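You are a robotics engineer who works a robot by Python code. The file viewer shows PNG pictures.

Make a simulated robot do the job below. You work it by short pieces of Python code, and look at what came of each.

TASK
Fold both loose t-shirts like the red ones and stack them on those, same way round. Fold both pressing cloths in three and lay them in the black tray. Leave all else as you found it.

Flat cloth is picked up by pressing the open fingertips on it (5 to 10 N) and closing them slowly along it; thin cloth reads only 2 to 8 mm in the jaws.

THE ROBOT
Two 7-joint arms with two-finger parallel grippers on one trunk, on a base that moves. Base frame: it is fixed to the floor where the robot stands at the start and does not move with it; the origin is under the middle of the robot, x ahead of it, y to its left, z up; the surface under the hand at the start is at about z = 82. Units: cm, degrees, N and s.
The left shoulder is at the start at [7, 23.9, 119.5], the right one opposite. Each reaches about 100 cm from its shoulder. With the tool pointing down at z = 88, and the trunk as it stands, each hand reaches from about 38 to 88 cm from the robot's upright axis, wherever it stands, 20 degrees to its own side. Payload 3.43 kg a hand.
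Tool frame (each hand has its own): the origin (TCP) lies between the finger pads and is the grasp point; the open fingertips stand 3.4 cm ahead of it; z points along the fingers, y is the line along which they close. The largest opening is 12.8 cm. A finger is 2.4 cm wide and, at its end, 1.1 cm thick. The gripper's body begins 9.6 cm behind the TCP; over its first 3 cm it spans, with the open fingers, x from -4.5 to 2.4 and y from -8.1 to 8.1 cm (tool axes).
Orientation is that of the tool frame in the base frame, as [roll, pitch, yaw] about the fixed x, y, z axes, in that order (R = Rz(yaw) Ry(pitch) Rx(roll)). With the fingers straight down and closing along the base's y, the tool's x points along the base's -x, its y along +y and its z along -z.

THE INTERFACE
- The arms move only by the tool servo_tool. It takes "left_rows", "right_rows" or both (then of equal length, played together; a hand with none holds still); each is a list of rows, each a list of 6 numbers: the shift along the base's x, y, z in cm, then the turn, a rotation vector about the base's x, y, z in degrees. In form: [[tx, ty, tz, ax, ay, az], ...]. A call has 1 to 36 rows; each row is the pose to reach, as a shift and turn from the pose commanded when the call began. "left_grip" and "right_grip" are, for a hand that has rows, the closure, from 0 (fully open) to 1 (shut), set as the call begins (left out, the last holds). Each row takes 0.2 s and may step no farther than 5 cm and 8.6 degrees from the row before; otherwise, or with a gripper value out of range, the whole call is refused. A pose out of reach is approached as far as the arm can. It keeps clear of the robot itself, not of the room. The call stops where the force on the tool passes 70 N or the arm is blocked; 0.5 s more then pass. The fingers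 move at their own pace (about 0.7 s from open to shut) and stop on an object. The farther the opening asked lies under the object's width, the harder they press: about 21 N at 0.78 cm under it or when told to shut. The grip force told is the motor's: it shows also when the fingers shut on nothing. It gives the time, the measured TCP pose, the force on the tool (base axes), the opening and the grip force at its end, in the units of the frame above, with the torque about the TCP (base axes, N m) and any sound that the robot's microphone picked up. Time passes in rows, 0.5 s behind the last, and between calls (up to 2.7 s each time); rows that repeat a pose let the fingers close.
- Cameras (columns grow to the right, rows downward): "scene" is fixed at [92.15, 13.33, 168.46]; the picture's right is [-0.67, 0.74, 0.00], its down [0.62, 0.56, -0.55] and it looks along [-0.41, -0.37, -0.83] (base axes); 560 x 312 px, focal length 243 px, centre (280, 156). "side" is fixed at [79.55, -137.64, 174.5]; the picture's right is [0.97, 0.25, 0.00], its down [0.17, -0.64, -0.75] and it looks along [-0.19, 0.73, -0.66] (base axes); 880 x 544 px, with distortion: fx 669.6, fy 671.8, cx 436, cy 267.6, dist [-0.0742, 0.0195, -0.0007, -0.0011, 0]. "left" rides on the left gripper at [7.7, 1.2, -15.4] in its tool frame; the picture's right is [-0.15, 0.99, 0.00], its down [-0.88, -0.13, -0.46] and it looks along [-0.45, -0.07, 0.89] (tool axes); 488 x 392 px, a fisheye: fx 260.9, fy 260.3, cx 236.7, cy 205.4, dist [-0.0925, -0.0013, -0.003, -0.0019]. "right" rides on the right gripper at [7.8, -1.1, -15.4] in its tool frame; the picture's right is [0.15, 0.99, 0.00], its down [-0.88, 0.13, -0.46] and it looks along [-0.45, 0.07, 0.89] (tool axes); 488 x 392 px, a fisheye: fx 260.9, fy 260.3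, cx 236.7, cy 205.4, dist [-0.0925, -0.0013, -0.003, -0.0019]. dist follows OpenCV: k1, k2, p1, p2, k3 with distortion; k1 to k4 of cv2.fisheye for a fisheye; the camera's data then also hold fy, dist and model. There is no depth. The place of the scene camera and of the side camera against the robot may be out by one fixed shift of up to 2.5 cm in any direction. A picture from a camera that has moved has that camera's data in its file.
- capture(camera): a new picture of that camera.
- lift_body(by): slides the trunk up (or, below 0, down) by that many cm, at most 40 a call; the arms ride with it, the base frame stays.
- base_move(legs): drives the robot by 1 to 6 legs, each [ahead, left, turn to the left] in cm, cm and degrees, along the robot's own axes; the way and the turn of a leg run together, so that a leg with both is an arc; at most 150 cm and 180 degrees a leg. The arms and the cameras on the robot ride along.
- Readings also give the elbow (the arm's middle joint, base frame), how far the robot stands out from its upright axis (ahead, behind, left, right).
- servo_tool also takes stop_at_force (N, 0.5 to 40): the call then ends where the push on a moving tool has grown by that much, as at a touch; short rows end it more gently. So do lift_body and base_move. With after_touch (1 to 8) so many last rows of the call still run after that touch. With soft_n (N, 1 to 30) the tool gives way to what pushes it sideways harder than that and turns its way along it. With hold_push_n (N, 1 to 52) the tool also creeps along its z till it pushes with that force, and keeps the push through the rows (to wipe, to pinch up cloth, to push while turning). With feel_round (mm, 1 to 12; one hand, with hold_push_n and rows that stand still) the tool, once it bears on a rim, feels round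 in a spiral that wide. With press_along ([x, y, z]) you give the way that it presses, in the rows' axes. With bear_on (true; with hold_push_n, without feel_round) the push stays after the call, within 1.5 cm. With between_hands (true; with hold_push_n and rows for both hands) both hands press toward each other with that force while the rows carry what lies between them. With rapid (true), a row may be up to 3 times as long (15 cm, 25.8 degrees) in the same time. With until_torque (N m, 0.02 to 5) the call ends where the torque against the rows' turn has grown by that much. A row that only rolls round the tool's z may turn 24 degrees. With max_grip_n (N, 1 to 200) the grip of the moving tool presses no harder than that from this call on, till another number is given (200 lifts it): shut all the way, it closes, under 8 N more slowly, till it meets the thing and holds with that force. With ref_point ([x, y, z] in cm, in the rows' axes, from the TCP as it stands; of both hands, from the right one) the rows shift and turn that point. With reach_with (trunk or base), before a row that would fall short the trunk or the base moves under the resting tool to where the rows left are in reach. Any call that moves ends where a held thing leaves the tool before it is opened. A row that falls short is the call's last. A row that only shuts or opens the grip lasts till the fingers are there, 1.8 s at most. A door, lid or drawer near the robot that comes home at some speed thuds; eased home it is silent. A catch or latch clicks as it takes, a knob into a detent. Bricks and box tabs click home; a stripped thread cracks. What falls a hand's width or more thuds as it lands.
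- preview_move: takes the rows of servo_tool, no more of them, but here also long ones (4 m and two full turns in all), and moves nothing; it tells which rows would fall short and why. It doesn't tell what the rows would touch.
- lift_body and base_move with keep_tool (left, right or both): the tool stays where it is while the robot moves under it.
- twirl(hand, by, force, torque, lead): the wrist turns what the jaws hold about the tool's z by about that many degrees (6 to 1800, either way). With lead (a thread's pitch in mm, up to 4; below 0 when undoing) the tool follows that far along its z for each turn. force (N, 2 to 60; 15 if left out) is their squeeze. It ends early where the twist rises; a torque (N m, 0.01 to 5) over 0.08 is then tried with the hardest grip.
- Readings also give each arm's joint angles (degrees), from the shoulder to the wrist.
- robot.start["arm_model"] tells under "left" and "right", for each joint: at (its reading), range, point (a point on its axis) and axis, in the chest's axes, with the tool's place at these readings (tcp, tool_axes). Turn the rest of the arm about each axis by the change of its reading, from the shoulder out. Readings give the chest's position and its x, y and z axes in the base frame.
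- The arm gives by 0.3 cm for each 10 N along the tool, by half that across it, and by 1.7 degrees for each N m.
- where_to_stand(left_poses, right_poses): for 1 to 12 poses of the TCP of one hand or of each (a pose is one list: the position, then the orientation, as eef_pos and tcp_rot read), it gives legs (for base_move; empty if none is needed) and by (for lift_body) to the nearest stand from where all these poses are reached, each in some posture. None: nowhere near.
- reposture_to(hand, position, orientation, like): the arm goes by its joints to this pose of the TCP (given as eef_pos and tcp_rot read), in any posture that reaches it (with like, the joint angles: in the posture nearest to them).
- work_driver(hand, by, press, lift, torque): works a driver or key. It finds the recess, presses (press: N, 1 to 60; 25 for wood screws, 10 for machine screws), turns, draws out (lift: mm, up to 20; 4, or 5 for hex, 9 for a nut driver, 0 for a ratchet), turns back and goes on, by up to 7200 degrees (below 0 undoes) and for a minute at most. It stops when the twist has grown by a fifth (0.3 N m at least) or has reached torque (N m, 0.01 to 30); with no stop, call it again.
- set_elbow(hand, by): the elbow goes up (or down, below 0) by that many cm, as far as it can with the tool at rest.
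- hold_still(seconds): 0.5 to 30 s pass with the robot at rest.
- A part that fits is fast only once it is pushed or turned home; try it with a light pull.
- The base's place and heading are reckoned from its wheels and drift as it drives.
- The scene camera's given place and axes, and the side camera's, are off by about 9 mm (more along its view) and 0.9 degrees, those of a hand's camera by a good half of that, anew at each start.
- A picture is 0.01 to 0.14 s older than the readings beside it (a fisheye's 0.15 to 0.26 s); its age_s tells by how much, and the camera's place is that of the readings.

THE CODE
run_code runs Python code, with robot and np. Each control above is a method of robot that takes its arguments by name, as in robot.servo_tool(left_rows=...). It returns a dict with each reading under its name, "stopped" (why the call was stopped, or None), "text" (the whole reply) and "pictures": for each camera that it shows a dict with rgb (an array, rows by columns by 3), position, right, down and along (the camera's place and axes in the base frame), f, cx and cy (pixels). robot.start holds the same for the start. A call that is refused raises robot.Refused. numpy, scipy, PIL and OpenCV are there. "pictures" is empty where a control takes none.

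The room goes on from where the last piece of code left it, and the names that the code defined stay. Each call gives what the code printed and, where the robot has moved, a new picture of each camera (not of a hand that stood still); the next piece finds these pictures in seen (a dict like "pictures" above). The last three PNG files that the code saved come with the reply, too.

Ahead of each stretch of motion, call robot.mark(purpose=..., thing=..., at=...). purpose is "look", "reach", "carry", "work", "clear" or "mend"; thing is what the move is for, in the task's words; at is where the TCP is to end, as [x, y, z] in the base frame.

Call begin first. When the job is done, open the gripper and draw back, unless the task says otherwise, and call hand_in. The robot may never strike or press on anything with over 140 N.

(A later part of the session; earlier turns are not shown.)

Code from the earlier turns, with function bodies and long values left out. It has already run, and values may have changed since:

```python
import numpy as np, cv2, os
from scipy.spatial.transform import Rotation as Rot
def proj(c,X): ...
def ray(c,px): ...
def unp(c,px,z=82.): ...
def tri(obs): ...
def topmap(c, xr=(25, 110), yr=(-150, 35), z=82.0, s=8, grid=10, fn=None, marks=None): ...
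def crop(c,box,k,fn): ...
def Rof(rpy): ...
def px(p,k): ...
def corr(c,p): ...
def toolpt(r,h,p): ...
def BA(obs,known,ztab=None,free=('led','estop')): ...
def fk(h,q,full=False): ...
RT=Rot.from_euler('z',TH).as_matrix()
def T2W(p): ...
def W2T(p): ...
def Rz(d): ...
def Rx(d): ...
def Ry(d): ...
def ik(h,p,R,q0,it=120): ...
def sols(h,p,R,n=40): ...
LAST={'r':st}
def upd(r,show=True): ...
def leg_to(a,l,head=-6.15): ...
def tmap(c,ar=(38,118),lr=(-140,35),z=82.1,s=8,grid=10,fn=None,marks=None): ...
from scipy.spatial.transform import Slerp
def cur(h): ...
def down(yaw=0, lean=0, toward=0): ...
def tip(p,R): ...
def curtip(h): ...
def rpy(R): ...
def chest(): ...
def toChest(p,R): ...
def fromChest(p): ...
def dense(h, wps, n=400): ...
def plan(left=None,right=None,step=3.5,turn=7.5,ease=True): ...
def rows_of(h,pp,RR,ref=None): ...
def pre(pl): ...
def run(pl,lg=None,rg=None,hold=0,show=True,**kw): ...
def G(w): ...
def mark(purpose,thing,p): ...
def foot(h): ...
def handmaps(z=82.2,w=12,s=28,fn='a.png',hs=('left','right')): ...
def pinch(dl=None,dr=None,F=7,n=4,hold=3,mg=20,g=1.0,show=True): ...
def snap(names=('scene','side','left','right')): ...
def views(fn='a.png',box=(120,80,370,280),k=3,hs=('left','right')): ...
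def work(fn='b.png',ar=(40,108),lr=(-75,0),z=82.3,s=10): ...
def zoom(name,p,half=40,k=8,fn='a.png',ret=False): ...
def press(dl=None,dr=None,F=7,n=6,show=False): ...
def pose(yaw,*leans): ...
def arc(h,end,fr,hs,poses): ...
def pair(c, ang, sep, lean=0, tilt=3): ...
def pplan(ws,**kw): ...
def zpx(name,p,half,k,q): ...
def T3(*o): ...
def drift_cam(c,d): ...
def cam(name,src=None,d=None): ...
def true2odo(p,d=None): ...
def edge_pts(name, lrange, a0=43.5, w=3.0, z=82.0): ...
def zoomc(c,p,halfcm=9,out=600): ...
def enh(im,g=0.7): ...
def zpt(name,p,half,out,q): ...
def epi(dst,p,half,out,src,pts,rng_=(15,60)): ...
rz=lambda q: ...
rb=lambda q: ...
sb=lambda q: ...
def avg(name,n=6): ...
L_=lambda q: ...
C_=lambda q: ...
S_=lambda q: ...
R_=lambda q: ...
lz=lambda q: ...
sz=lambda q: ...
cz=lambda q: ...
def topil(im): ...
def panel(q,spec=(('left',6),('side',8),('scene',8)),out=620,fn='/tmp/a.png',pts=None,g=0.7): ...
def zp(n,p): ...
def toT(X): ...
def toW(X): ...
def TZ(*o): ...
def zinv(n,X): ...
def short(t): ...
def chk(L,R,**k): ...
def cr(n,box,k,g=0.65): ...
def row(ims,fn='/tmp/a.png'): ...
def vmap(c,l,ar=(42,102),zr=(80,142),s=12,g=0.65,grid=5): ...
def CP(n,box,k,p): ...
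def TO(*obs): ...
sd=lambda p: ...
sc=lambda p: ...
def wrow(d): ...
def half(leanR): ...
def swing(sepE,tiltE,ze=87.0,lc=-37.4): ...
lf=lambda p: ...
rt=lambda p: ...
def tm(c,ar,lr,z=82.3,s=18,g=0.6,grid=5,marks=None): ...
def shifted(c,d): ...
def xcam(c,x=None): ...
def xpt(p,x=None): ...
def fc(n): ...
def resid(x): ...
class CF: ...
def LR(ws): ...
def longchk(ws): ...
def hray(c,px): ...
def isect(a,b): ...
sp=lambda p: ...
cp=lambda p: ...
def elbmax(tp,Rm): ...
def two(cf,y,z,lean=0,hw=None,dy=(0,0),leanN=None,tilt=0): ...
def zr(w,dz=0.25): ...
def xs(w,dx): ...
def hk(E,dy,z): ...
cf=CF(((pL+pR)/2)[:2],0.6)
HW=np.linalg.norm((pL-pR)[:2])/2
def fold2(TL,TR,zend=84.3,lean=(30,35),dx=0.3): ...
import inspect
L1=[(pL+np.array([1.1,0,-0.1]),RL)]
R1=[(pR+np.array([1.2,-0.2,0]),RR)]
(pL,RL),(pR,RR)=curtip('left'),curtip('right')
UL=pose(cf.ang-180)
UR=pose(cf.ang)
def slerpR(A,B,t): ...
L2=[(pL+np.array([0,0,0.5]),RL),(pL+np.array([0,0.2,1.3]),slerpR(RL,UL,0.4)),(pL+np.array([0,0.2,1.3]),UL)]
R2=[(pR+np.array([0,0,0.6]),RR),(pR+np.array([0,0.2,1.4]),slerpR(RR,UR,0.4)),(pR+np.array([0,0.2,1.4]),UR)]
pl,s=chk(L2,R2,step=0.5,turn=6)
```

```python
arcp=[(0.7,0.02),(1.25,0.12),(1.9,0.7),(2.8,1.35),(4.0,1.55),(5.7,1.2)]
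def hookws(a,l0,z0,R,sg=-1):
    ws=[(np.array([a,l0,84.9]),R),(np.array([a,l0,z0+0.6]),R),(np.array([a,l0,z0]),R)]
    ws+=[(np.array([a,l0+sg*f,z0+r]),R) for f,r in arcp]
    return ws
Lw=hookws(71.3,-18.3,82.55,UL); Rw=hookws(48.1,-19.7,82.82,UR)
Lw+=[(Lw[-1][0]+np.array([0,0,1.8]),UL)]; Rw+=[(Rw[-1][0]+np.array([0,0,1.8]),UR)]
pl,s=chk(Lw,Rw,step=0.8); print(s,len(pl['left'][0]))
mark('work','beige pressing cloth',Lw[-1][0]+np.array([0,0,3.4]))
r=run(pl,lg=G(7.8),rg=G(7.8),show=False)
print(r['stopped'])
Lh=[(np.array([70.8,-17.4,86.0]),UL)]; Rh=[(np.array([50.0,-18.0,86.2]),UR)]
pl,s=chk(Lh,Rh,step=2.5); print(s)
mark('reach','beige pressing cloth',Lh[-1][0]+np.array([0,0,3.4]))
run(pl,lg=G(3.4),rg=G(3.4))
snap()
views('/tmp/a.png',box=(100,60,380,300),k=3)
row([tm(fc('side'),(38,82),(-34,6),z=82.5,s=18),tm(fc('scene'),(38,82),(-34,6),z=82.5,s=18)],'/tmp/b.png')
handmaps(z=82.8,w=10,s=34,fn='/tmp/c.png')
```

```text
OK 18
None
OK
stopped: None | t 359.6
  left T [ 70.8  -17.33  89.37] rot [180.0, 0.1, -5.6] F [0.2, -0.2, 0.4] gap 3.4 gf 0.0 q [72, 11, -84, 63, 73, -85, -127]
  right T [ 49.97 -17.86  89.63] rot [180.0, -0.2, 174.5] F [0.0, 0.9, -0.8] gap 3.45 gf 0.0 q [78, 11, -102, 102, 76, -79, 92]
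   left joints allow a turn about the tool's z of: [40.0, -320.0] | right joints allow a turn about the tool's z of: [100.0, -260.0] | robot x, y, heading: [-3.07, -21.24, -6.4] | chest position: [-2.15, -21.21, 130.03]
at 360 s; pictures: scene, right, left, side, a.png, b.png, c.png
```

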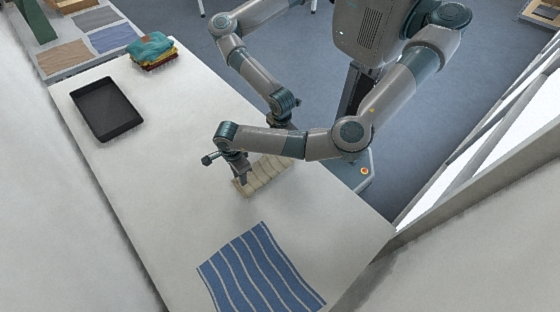

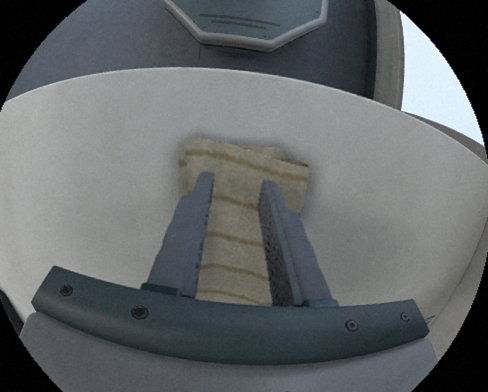

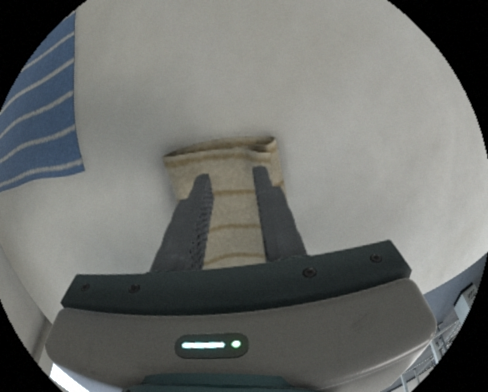

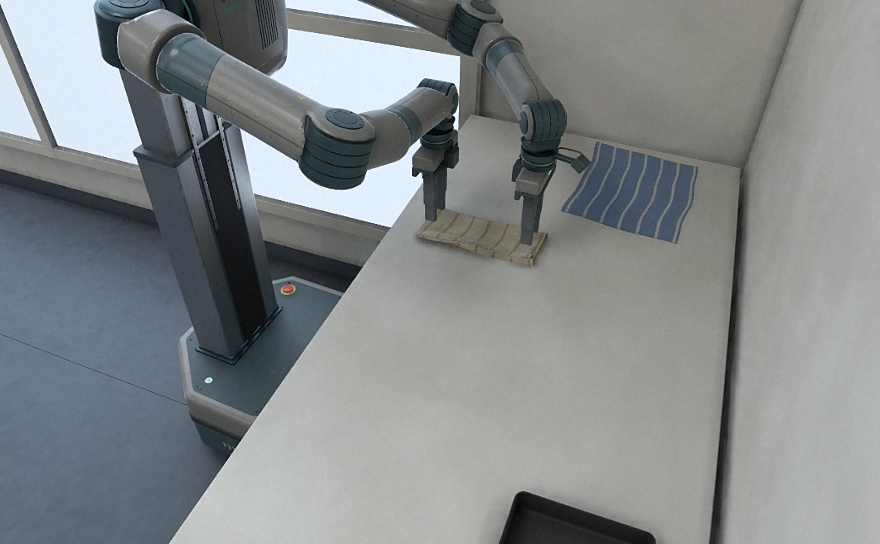

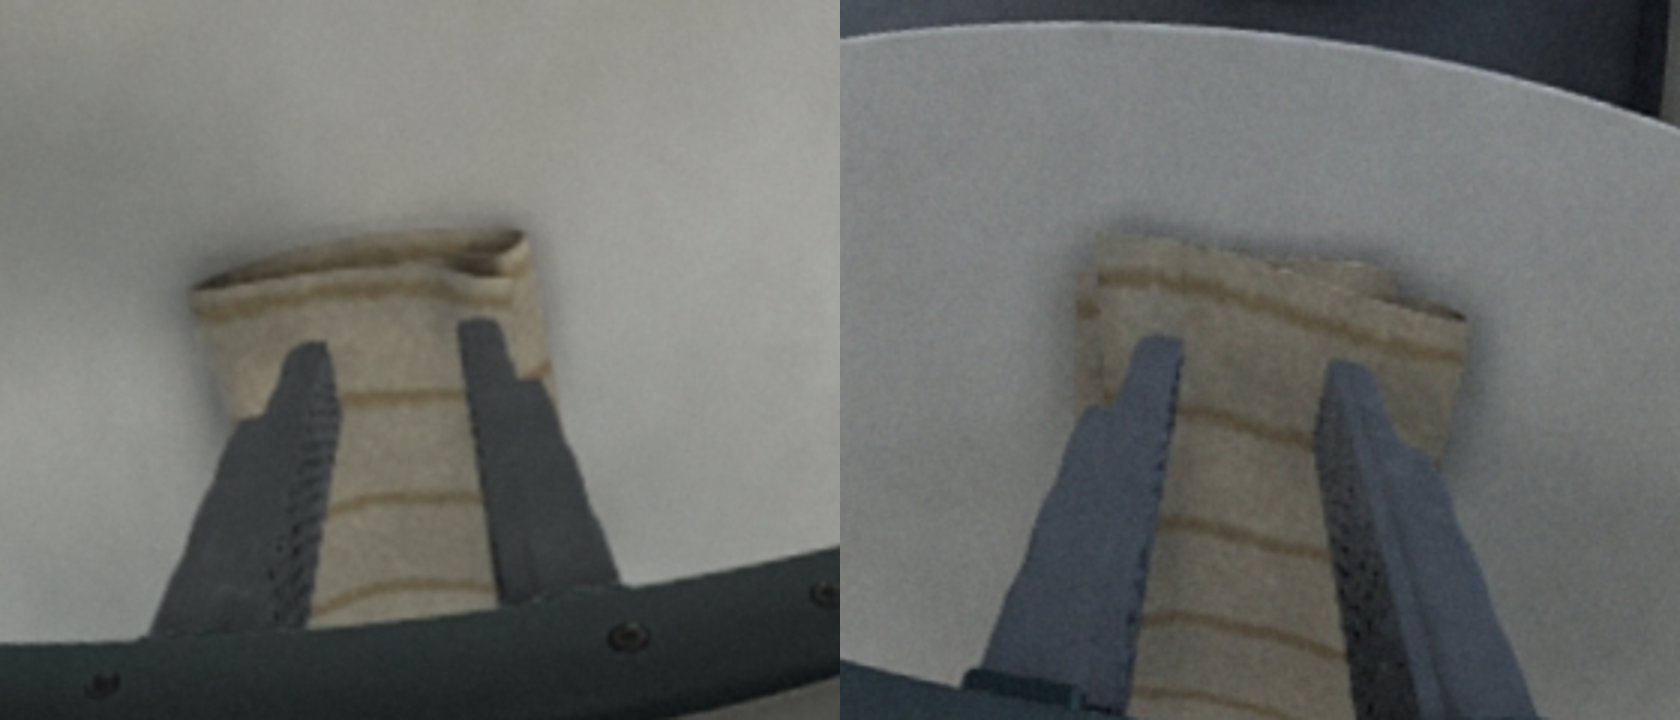

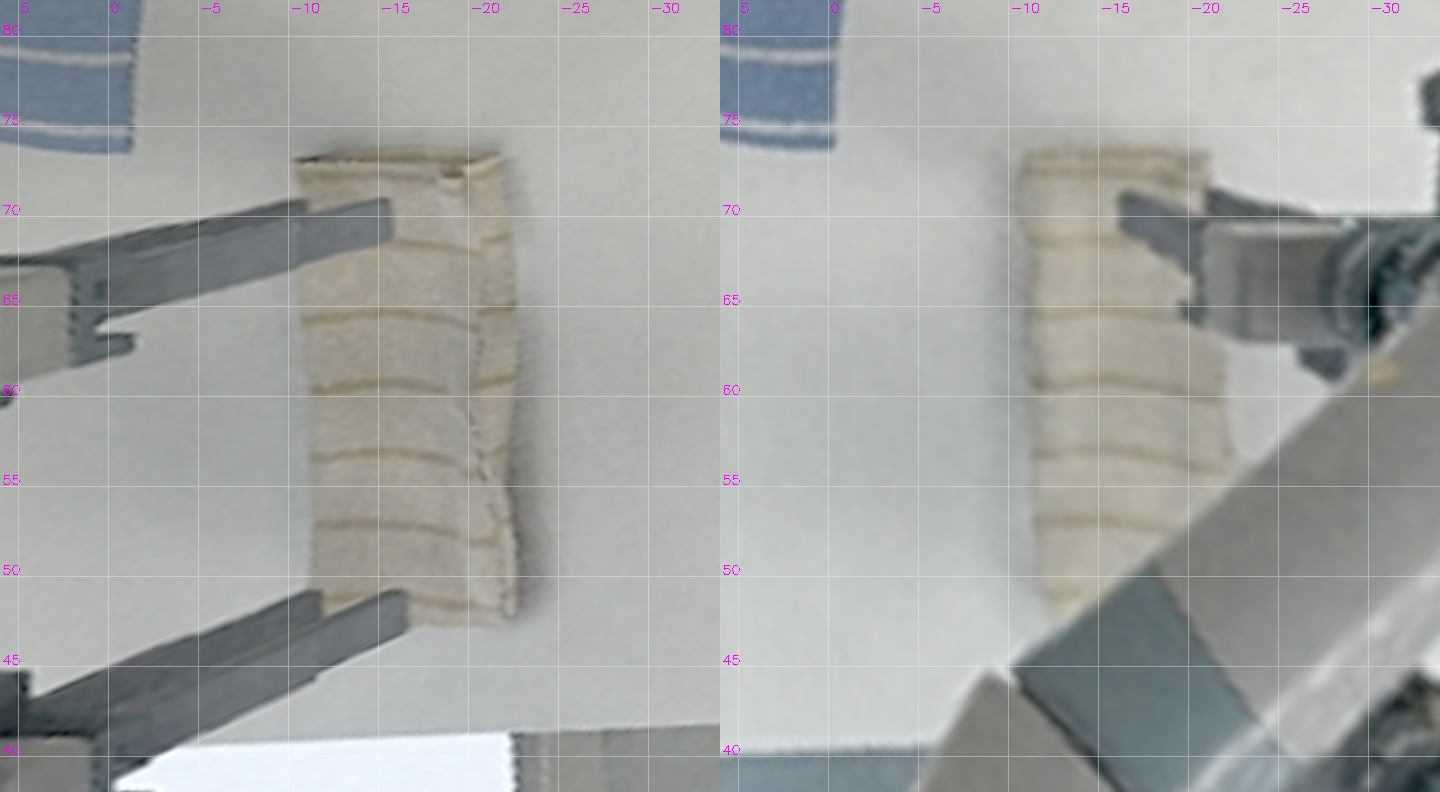

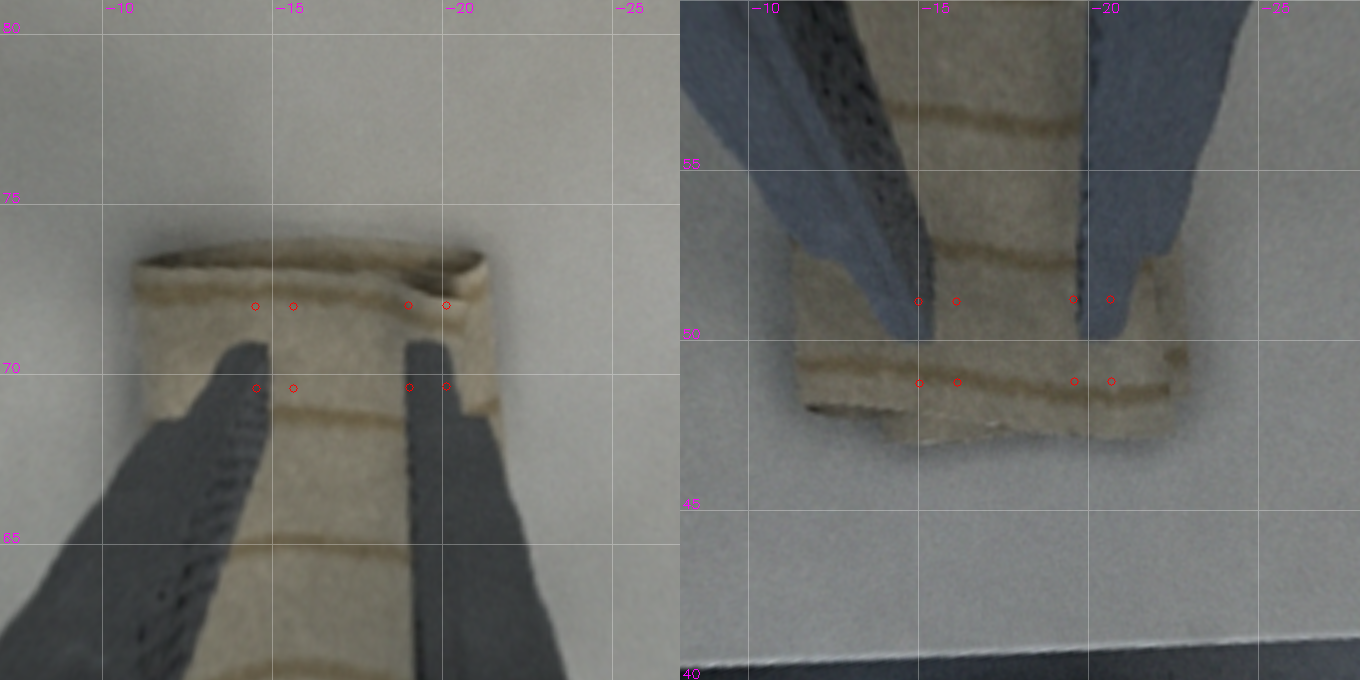

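```python
print({k:v for k,v in LAST['r'].items() if 'stand' in k or 'elbow' in k or 'chest' in k})
# table edge from right hand cam
im=tm(cam('right'),(34,48),(-42,4),z=82.0,s=36,g=0.8,grid=2); im.save('/tmp/a.png')
A=np.asarray(tmap(cam('right'),ar=(37,45),lr=(-40,2),z=82.0,s=20,grid=None,fn=None)).astype(float).mean(2) if True else None
ed=[]
for l in np.arange(-38,0,3.):
    c=int((2-l)*20); pr=A[:,c-8:c+8].mean(1); g=np.diff(pr); i=np.argmin(g); ed.append((l,45-(i+1)/20))
ed=np.array(ed); print(np.round(ed,2)); pe=np.polyfit(ed[:,0],ed[:,1],1); print(pe,np.degrees(np.arctan(-pe[0])))
```

```text
{'left_elbow': [47.9, 2.1, 117.4], 'right_elbow': [42.2, -55.7, 120.9], 'stands out': [81.0, 30.0, 37.0, 36.0], 'chest position': [-2.15, -21.21, 130.03], 'chest axes': [[0.9935, -0.1135, -0.0049], [0.1135, 0.9935, 0.0], [0.0049, -0.0006, 1.0]]}
[[-38.    41.65]
 [-35.    41.5 ]
 [-32.    41.35]
 [-29.    41.25]
 [-26.    41.1 ]
 [-23.    40.95]
 [-20.    40.8 ]
 [-17.    40.7 ]
 [-14.    40.55]
 [-11.    40.4 ]
 [ -8.    40.25]
 [ -5.    40.15]
 [ -2.    40.05]]
[-0.04514652 39.92014652] 2.5849497955990604
at 360 s; pictures: a.png
```

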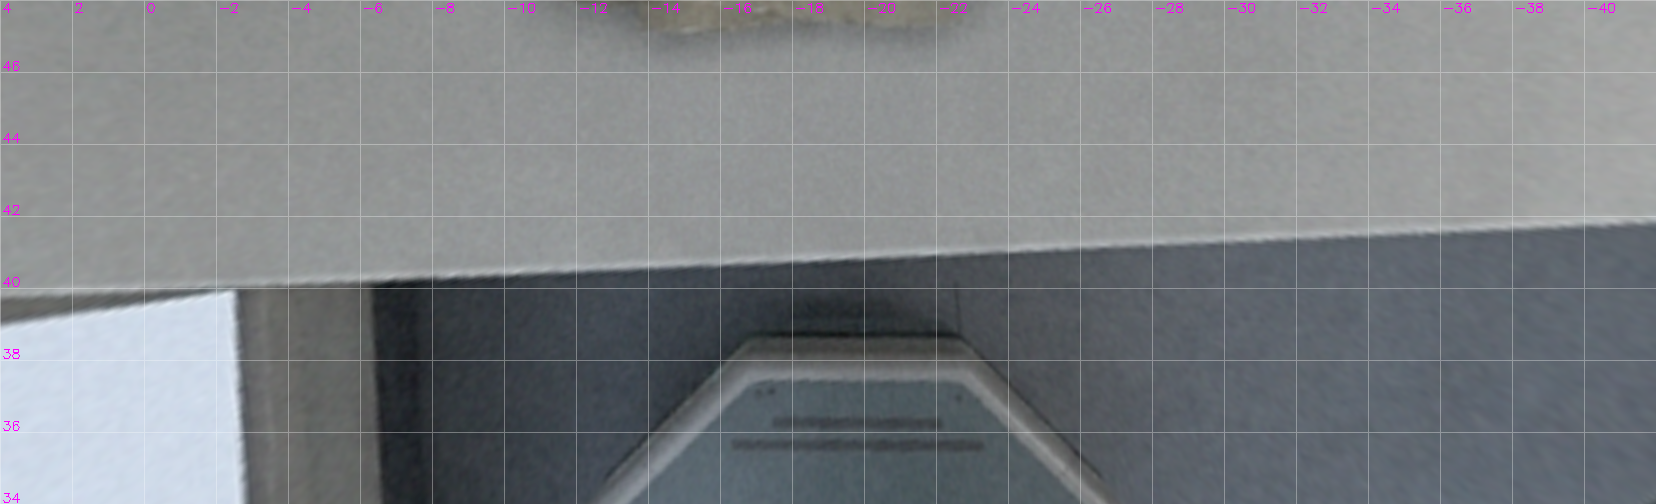

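```python
def edge(l): return np.polyval(pe,l)
EA=2.58
def dragws(lc=-22,over=3.6,z=(82.4,82.65),n=8):
    pL=np.array([70.8,-17.35]); pR=np.array([50.0,-17.8]); c0=(pL+pR)/2
    a0=np.degrees(np.arctan2(*(pL-pR)[::-1])); dth=90+EA-a0
    aend=edge(lc)-over+6.42; ws=[]
    for t in np.linspace(0,1,n+1):
        th=dth*t; k=np.cos(t*np.pi/2)
        c=np.array([aend+(c0[0]-aend)*k,c0[1]+(lc-c0[1])*np.sin(t*np.pi/2)])
        M=Rz(th)[:2,:2]
        ws.append(((np.r_[c+M@(pL-c0),z[0]],pose(a0-180+th)),(np.r_[c+M@(pR-c0),z[1]],pose(a0+th))))
    return ws
def clampw(lc,d,z,lean,sep=16,tilt=0):
    # d: closed tip ahead of the table edge
    c=np.array([edge(lc)+d,lc,z]); return pair(c,90+EA,sep,lean,tilt)
D=dragws()
print(np.round(D[-1][0][0],1),np.round(D[-1][1][0],1))
print(longchk(D))
for lean in (25,35,45,55):
    ws=D+[clampw(-22,0,84,lean/2),clampw(-22,1,82,lean)]
    print(lean,longchk(ws))
print(robot.preview_move.__doc__)
```

```text
[ 43.3 -11.6  82.4] [ 44.2 -32.4  82.6]
OK
25 OK
35 OK
45 OK
55 OK
None
at 360 s; pictures: scene, side
```

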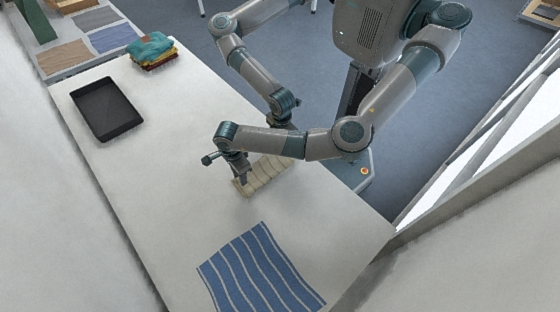

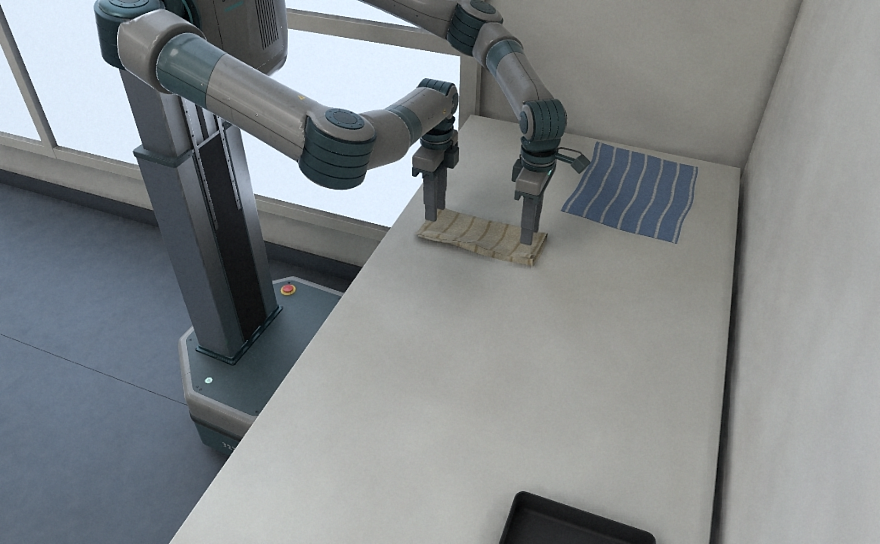

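```python
D=dragws(z=(82.75,83.0),over=3.5)
L,R=LR(D)
pl,s=chk(L,R,step=2.0,turn=5.5); print(s,len(pl['left'][0]))
print([elbmax(w[0],w[1]) for w in L[::2]])
assert s=='OK'
pl,s=chk(L[:1],R[:1],step=1.2)
mark('reach','beige pressing cloth',L[0][0]+np.array([0,0,3.4]))
r=run(pl,lg=G(2.9),rg=G(2.9),show=False); print(r['stopped'])
pl=plan(left=L[1:],right=R[1:],step=2.0,turn=5.5)
kw={}
for h in ('left','right'):
    rw=rows_of(h,*pl[h]); rw=[[0.]*6]*4+[[x[0],x[1],0.,x[3],x[4],x[5]] for x in rw]; kw[h+'_rows']=rw
print(len(rw))
mark('carry','beige pressing cloth',L[-1][0]+np.array([0,0,3.0]))
r=upd(robot.servo_tool(hold_push_n=4.5,**kw),True)
snap()
views('/tmp/a.png',box=(100,40,380,280),k=3)
row([tm(fc('side'),(30,62),(-44,0),z=82.5,s=18),tm(fc('scene'),(30,62),(-44,0),z=82.5,s=18)],'/tmp/b.png')
handmaps(z=82.5,w=10,s=34,fn='/tmp/c.png')
```

```text
OK 21
[(array([ 47.8,   6.3, 117.1]), np.float64(69.9)), (array([ 47.2,  10.2, 116.8]), np.float64(67.3)), (array([ 45.6,  15.4, 116. ]), np.float64(61.3)), (array([ 43.2,  19.9, 114.3]), np.float64(53.1)), (array([ 40.5,  22.1, 111.3]), np.float64(44.1))]
None
24
stopped: None | t 366.5
  left T [ 43.38 -11.6   85.74] rot [179.6, -0.1, 86.6] F [2.0, -0.1, 6.3] gap 2.9 gf 0.0 q [49, 30, -76, 121, 55, -100, -4]
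  right T [ 44.38 -32.34  85.96] rot [-179.7, 0.1, -93.9] F [1.3, 0.7, 5.2] gap 2.94 gf 0.0 q [83, 28, -117, 120, 67, -67, 6]
   left joints allow a turn about the tool's z of: [200.0, -190.0] | right joints allow a turn about the tool's z of: [190.0, -190.0] | robot x, y, heading: [-3.06, -21.24, -6.4] | chest position: [-2.34, -21.2, 130.08]
at 366 s; pictures: scene, right, left, side, a.png, b.png, c.png
```

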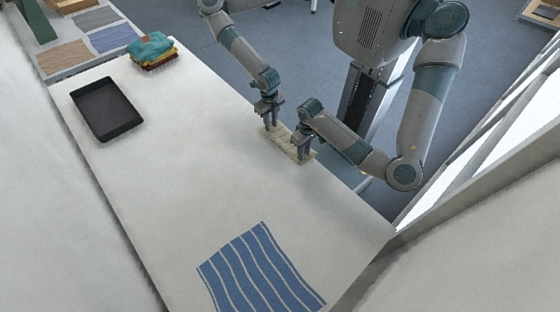

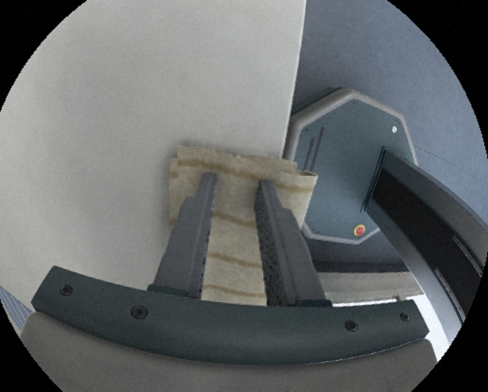

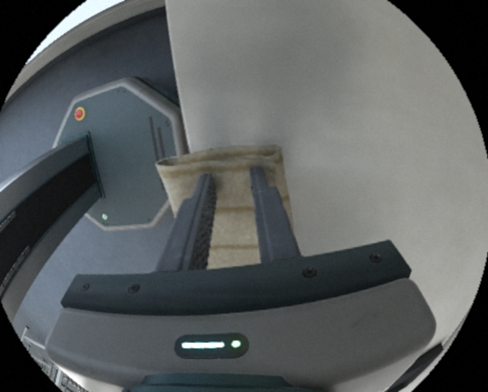

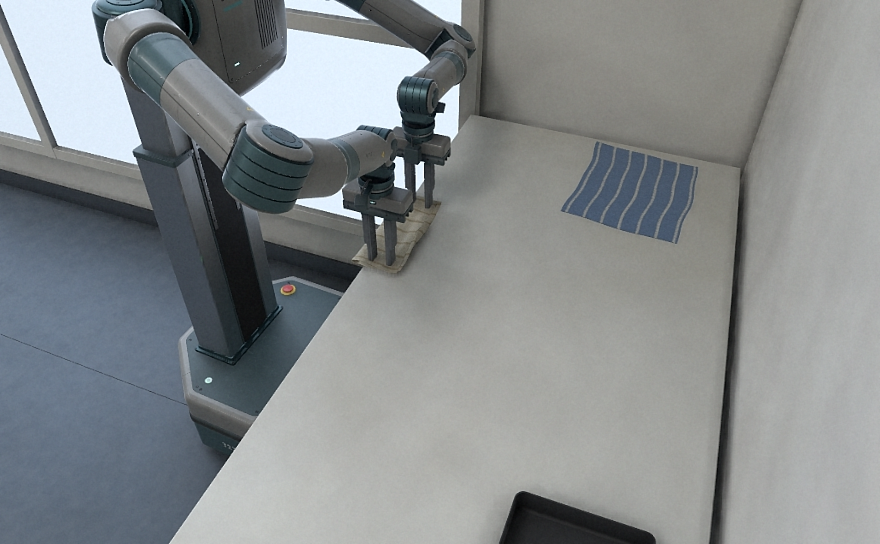

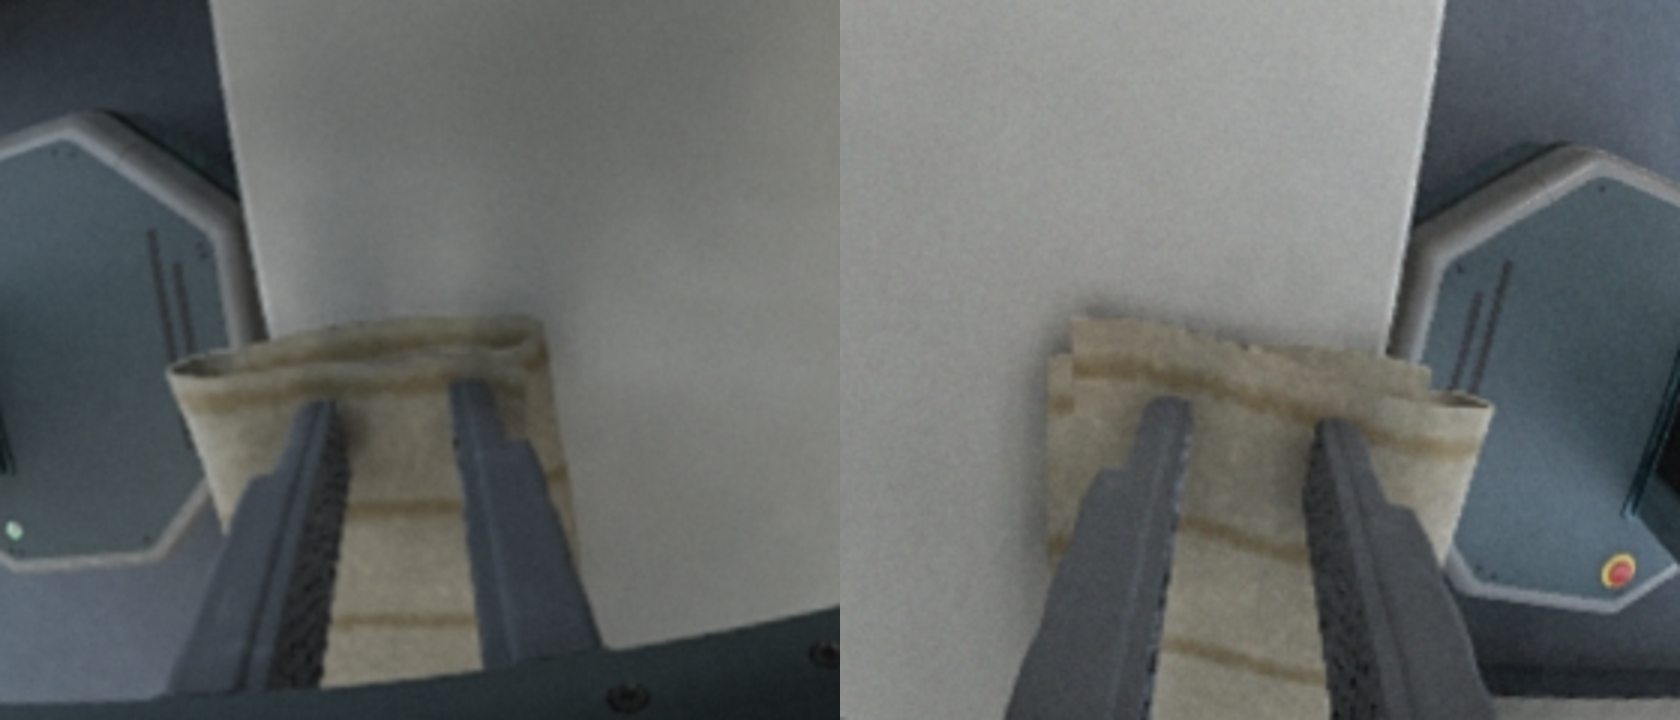

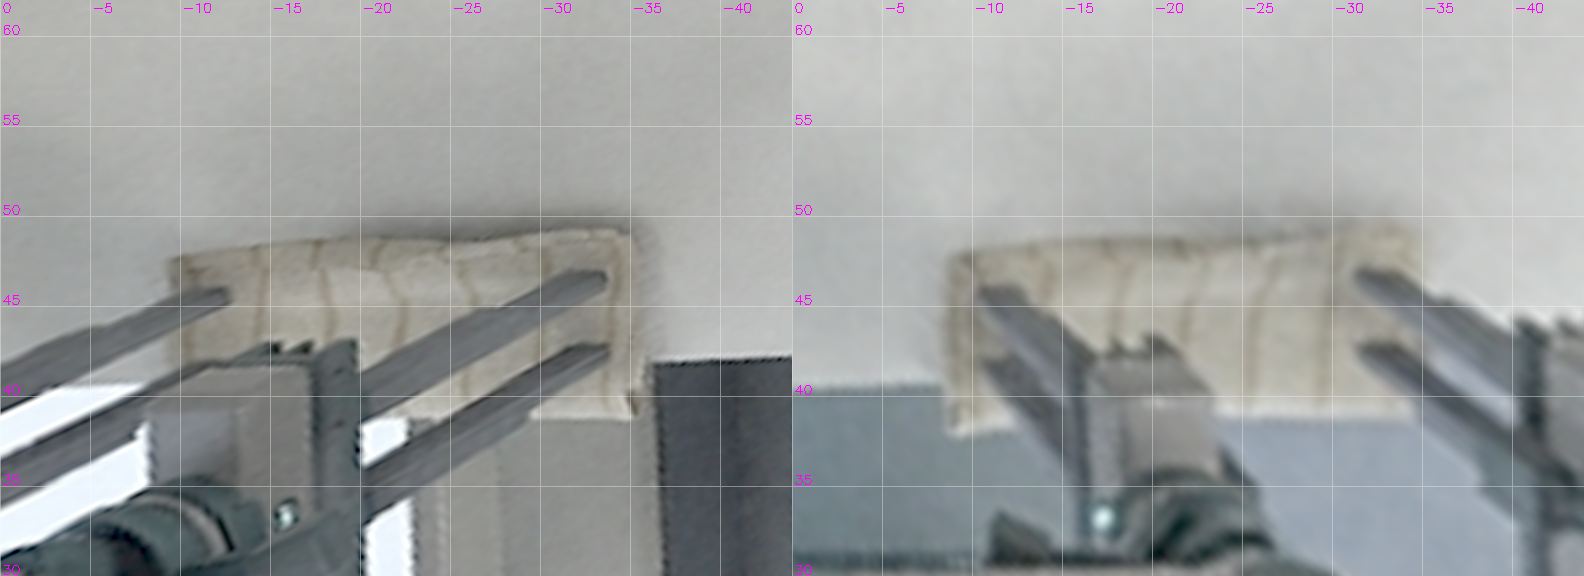

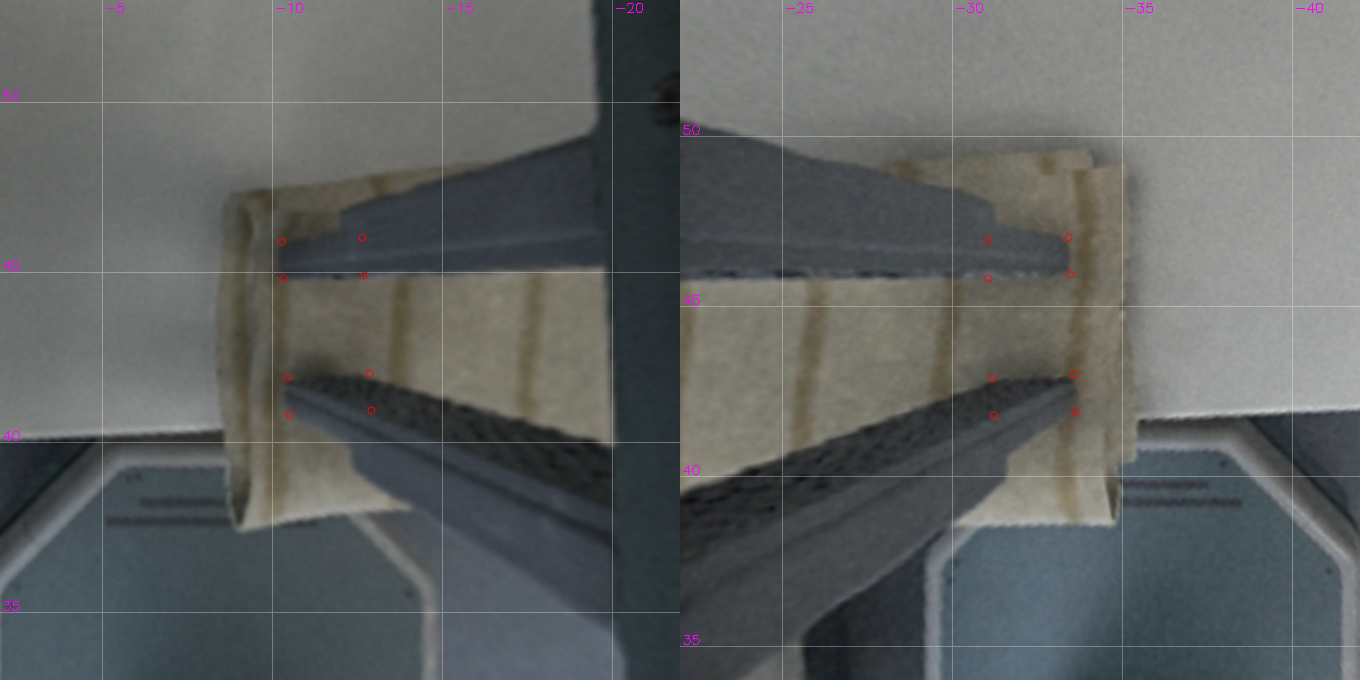

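```python
def lowtip(lc,x,z,lean,w,sep=17,dzr=0.2):
    la=np.radians(lean); u=Rz(EA)@np.array([1.,0,0])
    c=np.array([edge(lc),lc,82.0])+u*(x+w/2*np.cos(la))+np.array([0,0,z+w/2*np.sin(la)])
    return zr(pair(c,90+EA,sep,lean,0),dzr)
lc=-22.0
W=[lowtip(lc,-1.3,2.3,0,7,20.7),lowtip(lc,-3.5,2.1,20,7,19),lowtip(lc,-4.9,0.4,40,7,17.5),lowtip(lc,-4.7,-2.0,55,7),lowtip(lc,-3.0,-3.2,55,7),lowtip(lc,-0.8,-3.3,55,7)]
L,R=LR(W)
pl,s=chk(L,R,step=1.6,turn=6.5); print(s,len(pl['left'][0]))
for w in L: print(np.round(w[0],1),elbmax(*w))
print(toT(LAST['r']['left_elbow']),toT(LAST['r']['right_elbow']))
print(robot.preview_move(**{h+'_rows':rows_of(h,*pl[h]) for h in pl})['text'])
```

```text
[('left', 'row 10, 11, 12, 13, 14, 15', 'row 10: joint 3, 6 at its end (1 is at the shoulder)', '0.9', '5.0')] 14
[ 42.6 -11.6  84.3] (array([ 40.8,  22.2, 112.3]), np.float64(42.9))
[ 40.3 -12.5  85.3] (array([ 37.6,  19.8, 105.4]), np.float64(34.8))
[ 38.3 -13.4  84.6] (array([26.9, 17.5, 95.1]), np.float64(33.1))
[ 37.8 -13.6  82.9] (array([17.7, 18.4, 91.6]), np.float64(37.3))
[ 39.5 -13.6  81.7] (array([19.1, 18.9, 92.2]), np.float64(38.7))
[ 41.7 -13.5  81.6] (array([21.2, 19.1, 93. ]), np.float64(39.4))
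[ 36.32562222  21.31429497 105.3       ] [ 44.92398575 -63.1506572  123.9       ]
left hand would fall short: row 10, 11, 12, 13, 14 (row 10: joint 3, 6 at its end (1 is at the shoulder); short by 0.9 cm and 5.0 degrees; another posture of the arm reaches the last pose; with reach_with the robot looks for a place from which the rows are in reach)
at 366 s; pictures: scene, side
```

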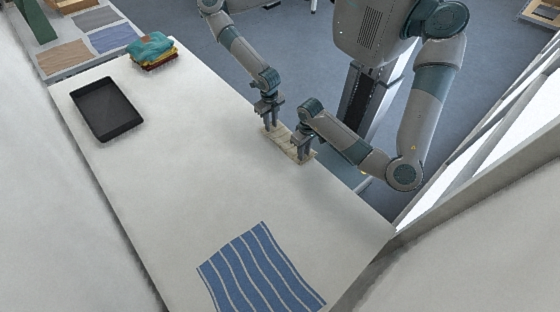

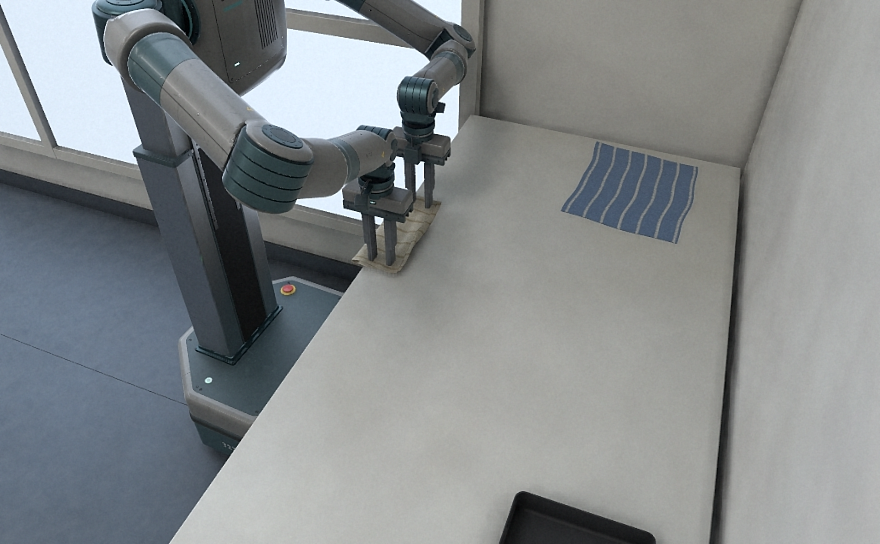

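```python
for lean,w,zl in((50,7.6,-3.6),(47,8,-3.8),(45,8.4,-4.0),(42,9,-4.2)):
    for sep in (17,20):
        W=[lowtip(lc,-1.8,2.3,0,w,20.7),lowtip(lc,-3.8,2.1,lean*.35,w,(20.7+sep)/2),lowtip(lc,-4.9,0.4,lean*.7,w,sep),lowtip(lc,-4.7,-2.0,lean*.95,w,sep),lowtip(lc,-3.0,zl+.1,lean,w,sep),lowtip(lc,-0.8,zl,lean,w,sep),lowtip(lc,-0.6,0,lean,w,sep),lowtip(lc,3,14,lean,0,sep)]
        L,R=LR(W); pl,s=chk(L,R,step=1.8,turn=6.5); print(lean,sep,s,len(pl['left'][0]))
```

```text
50 17 [('left', 'row 19, 20, 21, 22', 'row 19: joint 4, 6 at its end (1 is at the shoulder)', '1.5', '0.0'), ('right', 'row 18, 19, 20, 21, 22', 'row 18: joint 4, 6 at its end (1 is at the shoulder)', '1.6', '0.0')] 21
50 20 [('left', 'row 10, 18, 19, 20, 21, 22', 'row 10: joint 3, 6 at its end (1 is at the shoulder)', '0.4', '1.0'), ('right', 'row 17, 18, 19, 20, 21, 22', 'row 17: joint 4, 6 at its end (1 is at the shoulder)', '0.7', '0.0')] 21
47 17 [('left', 'row 18, 19, 20, 21', 'row 18: joint 4, 6 at its end (1 is at the shoulder)', '1.7', '0.0'), ('right', 'row 17, 18, 19, 20, 21', 'row 17: joint 4, 6 at its end (1 is at the shoulder)', '1.6', '0.0')] 20
47 20 [('left', 'row 17, 18, 19, 20, 21', 'row 17: joint 4, 6 at its end (1 is at the shoulder)', '1.2', '0.0'), ('right', 'row 16, 17, 18, 19, 20, 21', 'row 16: joint 4 at its end (1 is at the shoulder)', '0.7', '0.0')] 20
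45 17 [('left', 'row 18, 19, 20, 21', 'row 18: joint 4, 6 at its end (1 is at the shoulder)', '1.8', '0.0'), ('right', 'row 17, 18, 19, 20, 21', 'row 17: joint 4 at its end (1 is at the shoulder)', '1.6', '0.0')] 20
45 20 [('left', 'row 17, 18, 19, 20, 21', 'row 17: joint 4, 6 at its end (1 is at the shoulder)', '1.3', '0.0'), ('right', 'row 16, 17, 18, 19, 20, 21', 'row 16: joint 4 at its end (1 is at the shoulder)', '0.8', '0.0')] 20
42 17 [('left', 'row 18, 19, 20, 21', 'row 18: joint 4, 6 at its end (1 is at the shoulder)', '1.7', '0.0'), ('right', 'row 17, 18, 19, 20, 21', 'row 17: joint 4 at its end (1 is at the shoulder)', '1.4', '0.0')] 20
42 20 [('left', 'row 17, 18, 19, 20, 21', 'row 17: joint 4, 6 at its end (1 is at the shoulder)', '1.3', '0.0'), ('right', 'row 16, 17, 18, 19, 20, 21', 'row 16: joint 4 at its end (1 is at the shoulder)', '0.6', '0.0')] 20
at 366 s; pictures: scene, side
```

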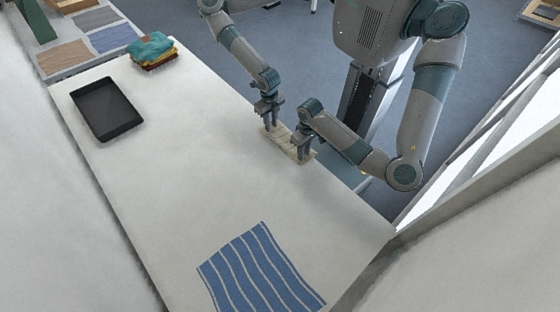

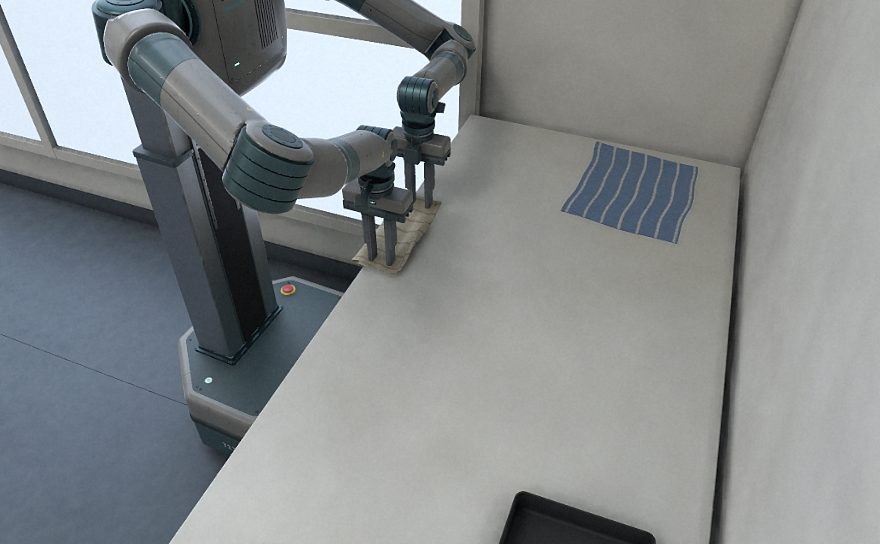

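```python
lean,w,zl,sep=49,7.8,-3.6,17
W=[lowtip(lc,-1.8,2.3,0,w,20.7),lowtip(lc,-3.8,2.2,lean*.35,w,19),lowtip(lc,-4.9,0.5,lean*.7,w,sep),lowtip(lc,-4.7,-2.0,lean*.95,w,sep),lowtip(lc,-3.0,zl+.1,lean,w,sep),lowtip(lc,-0.9,zl,lean,w,sep)]
W2=[lowtip(lc,-0.6,0,lean,w,sep),lowtip(lc,2.5,5,lean,0,sep),lowtip(lc,6,9.5,lean,0,sep),lowtip(lc,14,15,lean,0,sep),lowtip(lc,28,17,lean,0,sep)]
L,R=LR(W+W2); pl,s=chk(L,R,step=1.8,turn=6.5); print(s,len(pl['left'][0]))
assert s=='OK'
(pL,RL),(pR,RR)=curtip('left'),curtip('right')
d=np.array([-0.5,0,0])
mark('carry','beige pressing cloth',pL+d+np.array([0,0,3.4]))
kw={h+'_rows':[[float(v) for v in np.r_[RT@(d*k),0,0,0]] for k in (0.5,1)]+[[float(v) for v in np.r_[RT@d+np.array([0,0,z]),0,0,0]] for z in (0.5,1.5)] for h in ('left','right')}
r=upd(robot.servo_tool(**kw),False); print(r['stopped'])
L,R=LR(W); pl,s=chk(L,R,step=1.6,turn=6.5); print(s,len(pl['left'][0]))
assert s=='OK'
mark('reach','beige pressing cloth',L[-1][0]-3.4*L[-1][1][:,2])
run(pl,lg=G(w),rg=G(w))
print(toT(LAST['r']['left_elbow']))
snap()
views('/tmp/a.png',box=(80,40,400,300),k=3)
row([cr('side',(300,130,500,320),4,0.8),cr('scene',(230,80,370,200),6,0.8)],'/tmp/b.png')
```

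```text
OK 32
None
OK 12
stopped: None | t 370.9
  left T [ 39.67 -13.64  83.6 ] rot [131.2, -0.1, 86.4] F [-3.1, 0.9, -0.8] gap 7.81 gf 0.1 q [73, 1, -146, 132, 16, -111, 65]
  right T [ 40.43 -30.44  83.81] rot [-131.3, -0.3, -93.8] F [0.2, 0.9, -1.9] gap 7.81 gf 0.1 q [60, 21, -128, 133, -5, -108, 32]
   left joints allow a turn about the tool's z of: [230.0, -230.0] | right joints allow a turn about the tool's z of: [250.0, -230.0] | robot x, y, heading: [-3.07, -21.24, -6.4] | chest position: [-2.36, -21.24, 130.09]
[ 46.93775883   1.23563574 115.3       ]
at 371 s; pictures: scene, right, left, side, a.png, b.png
```

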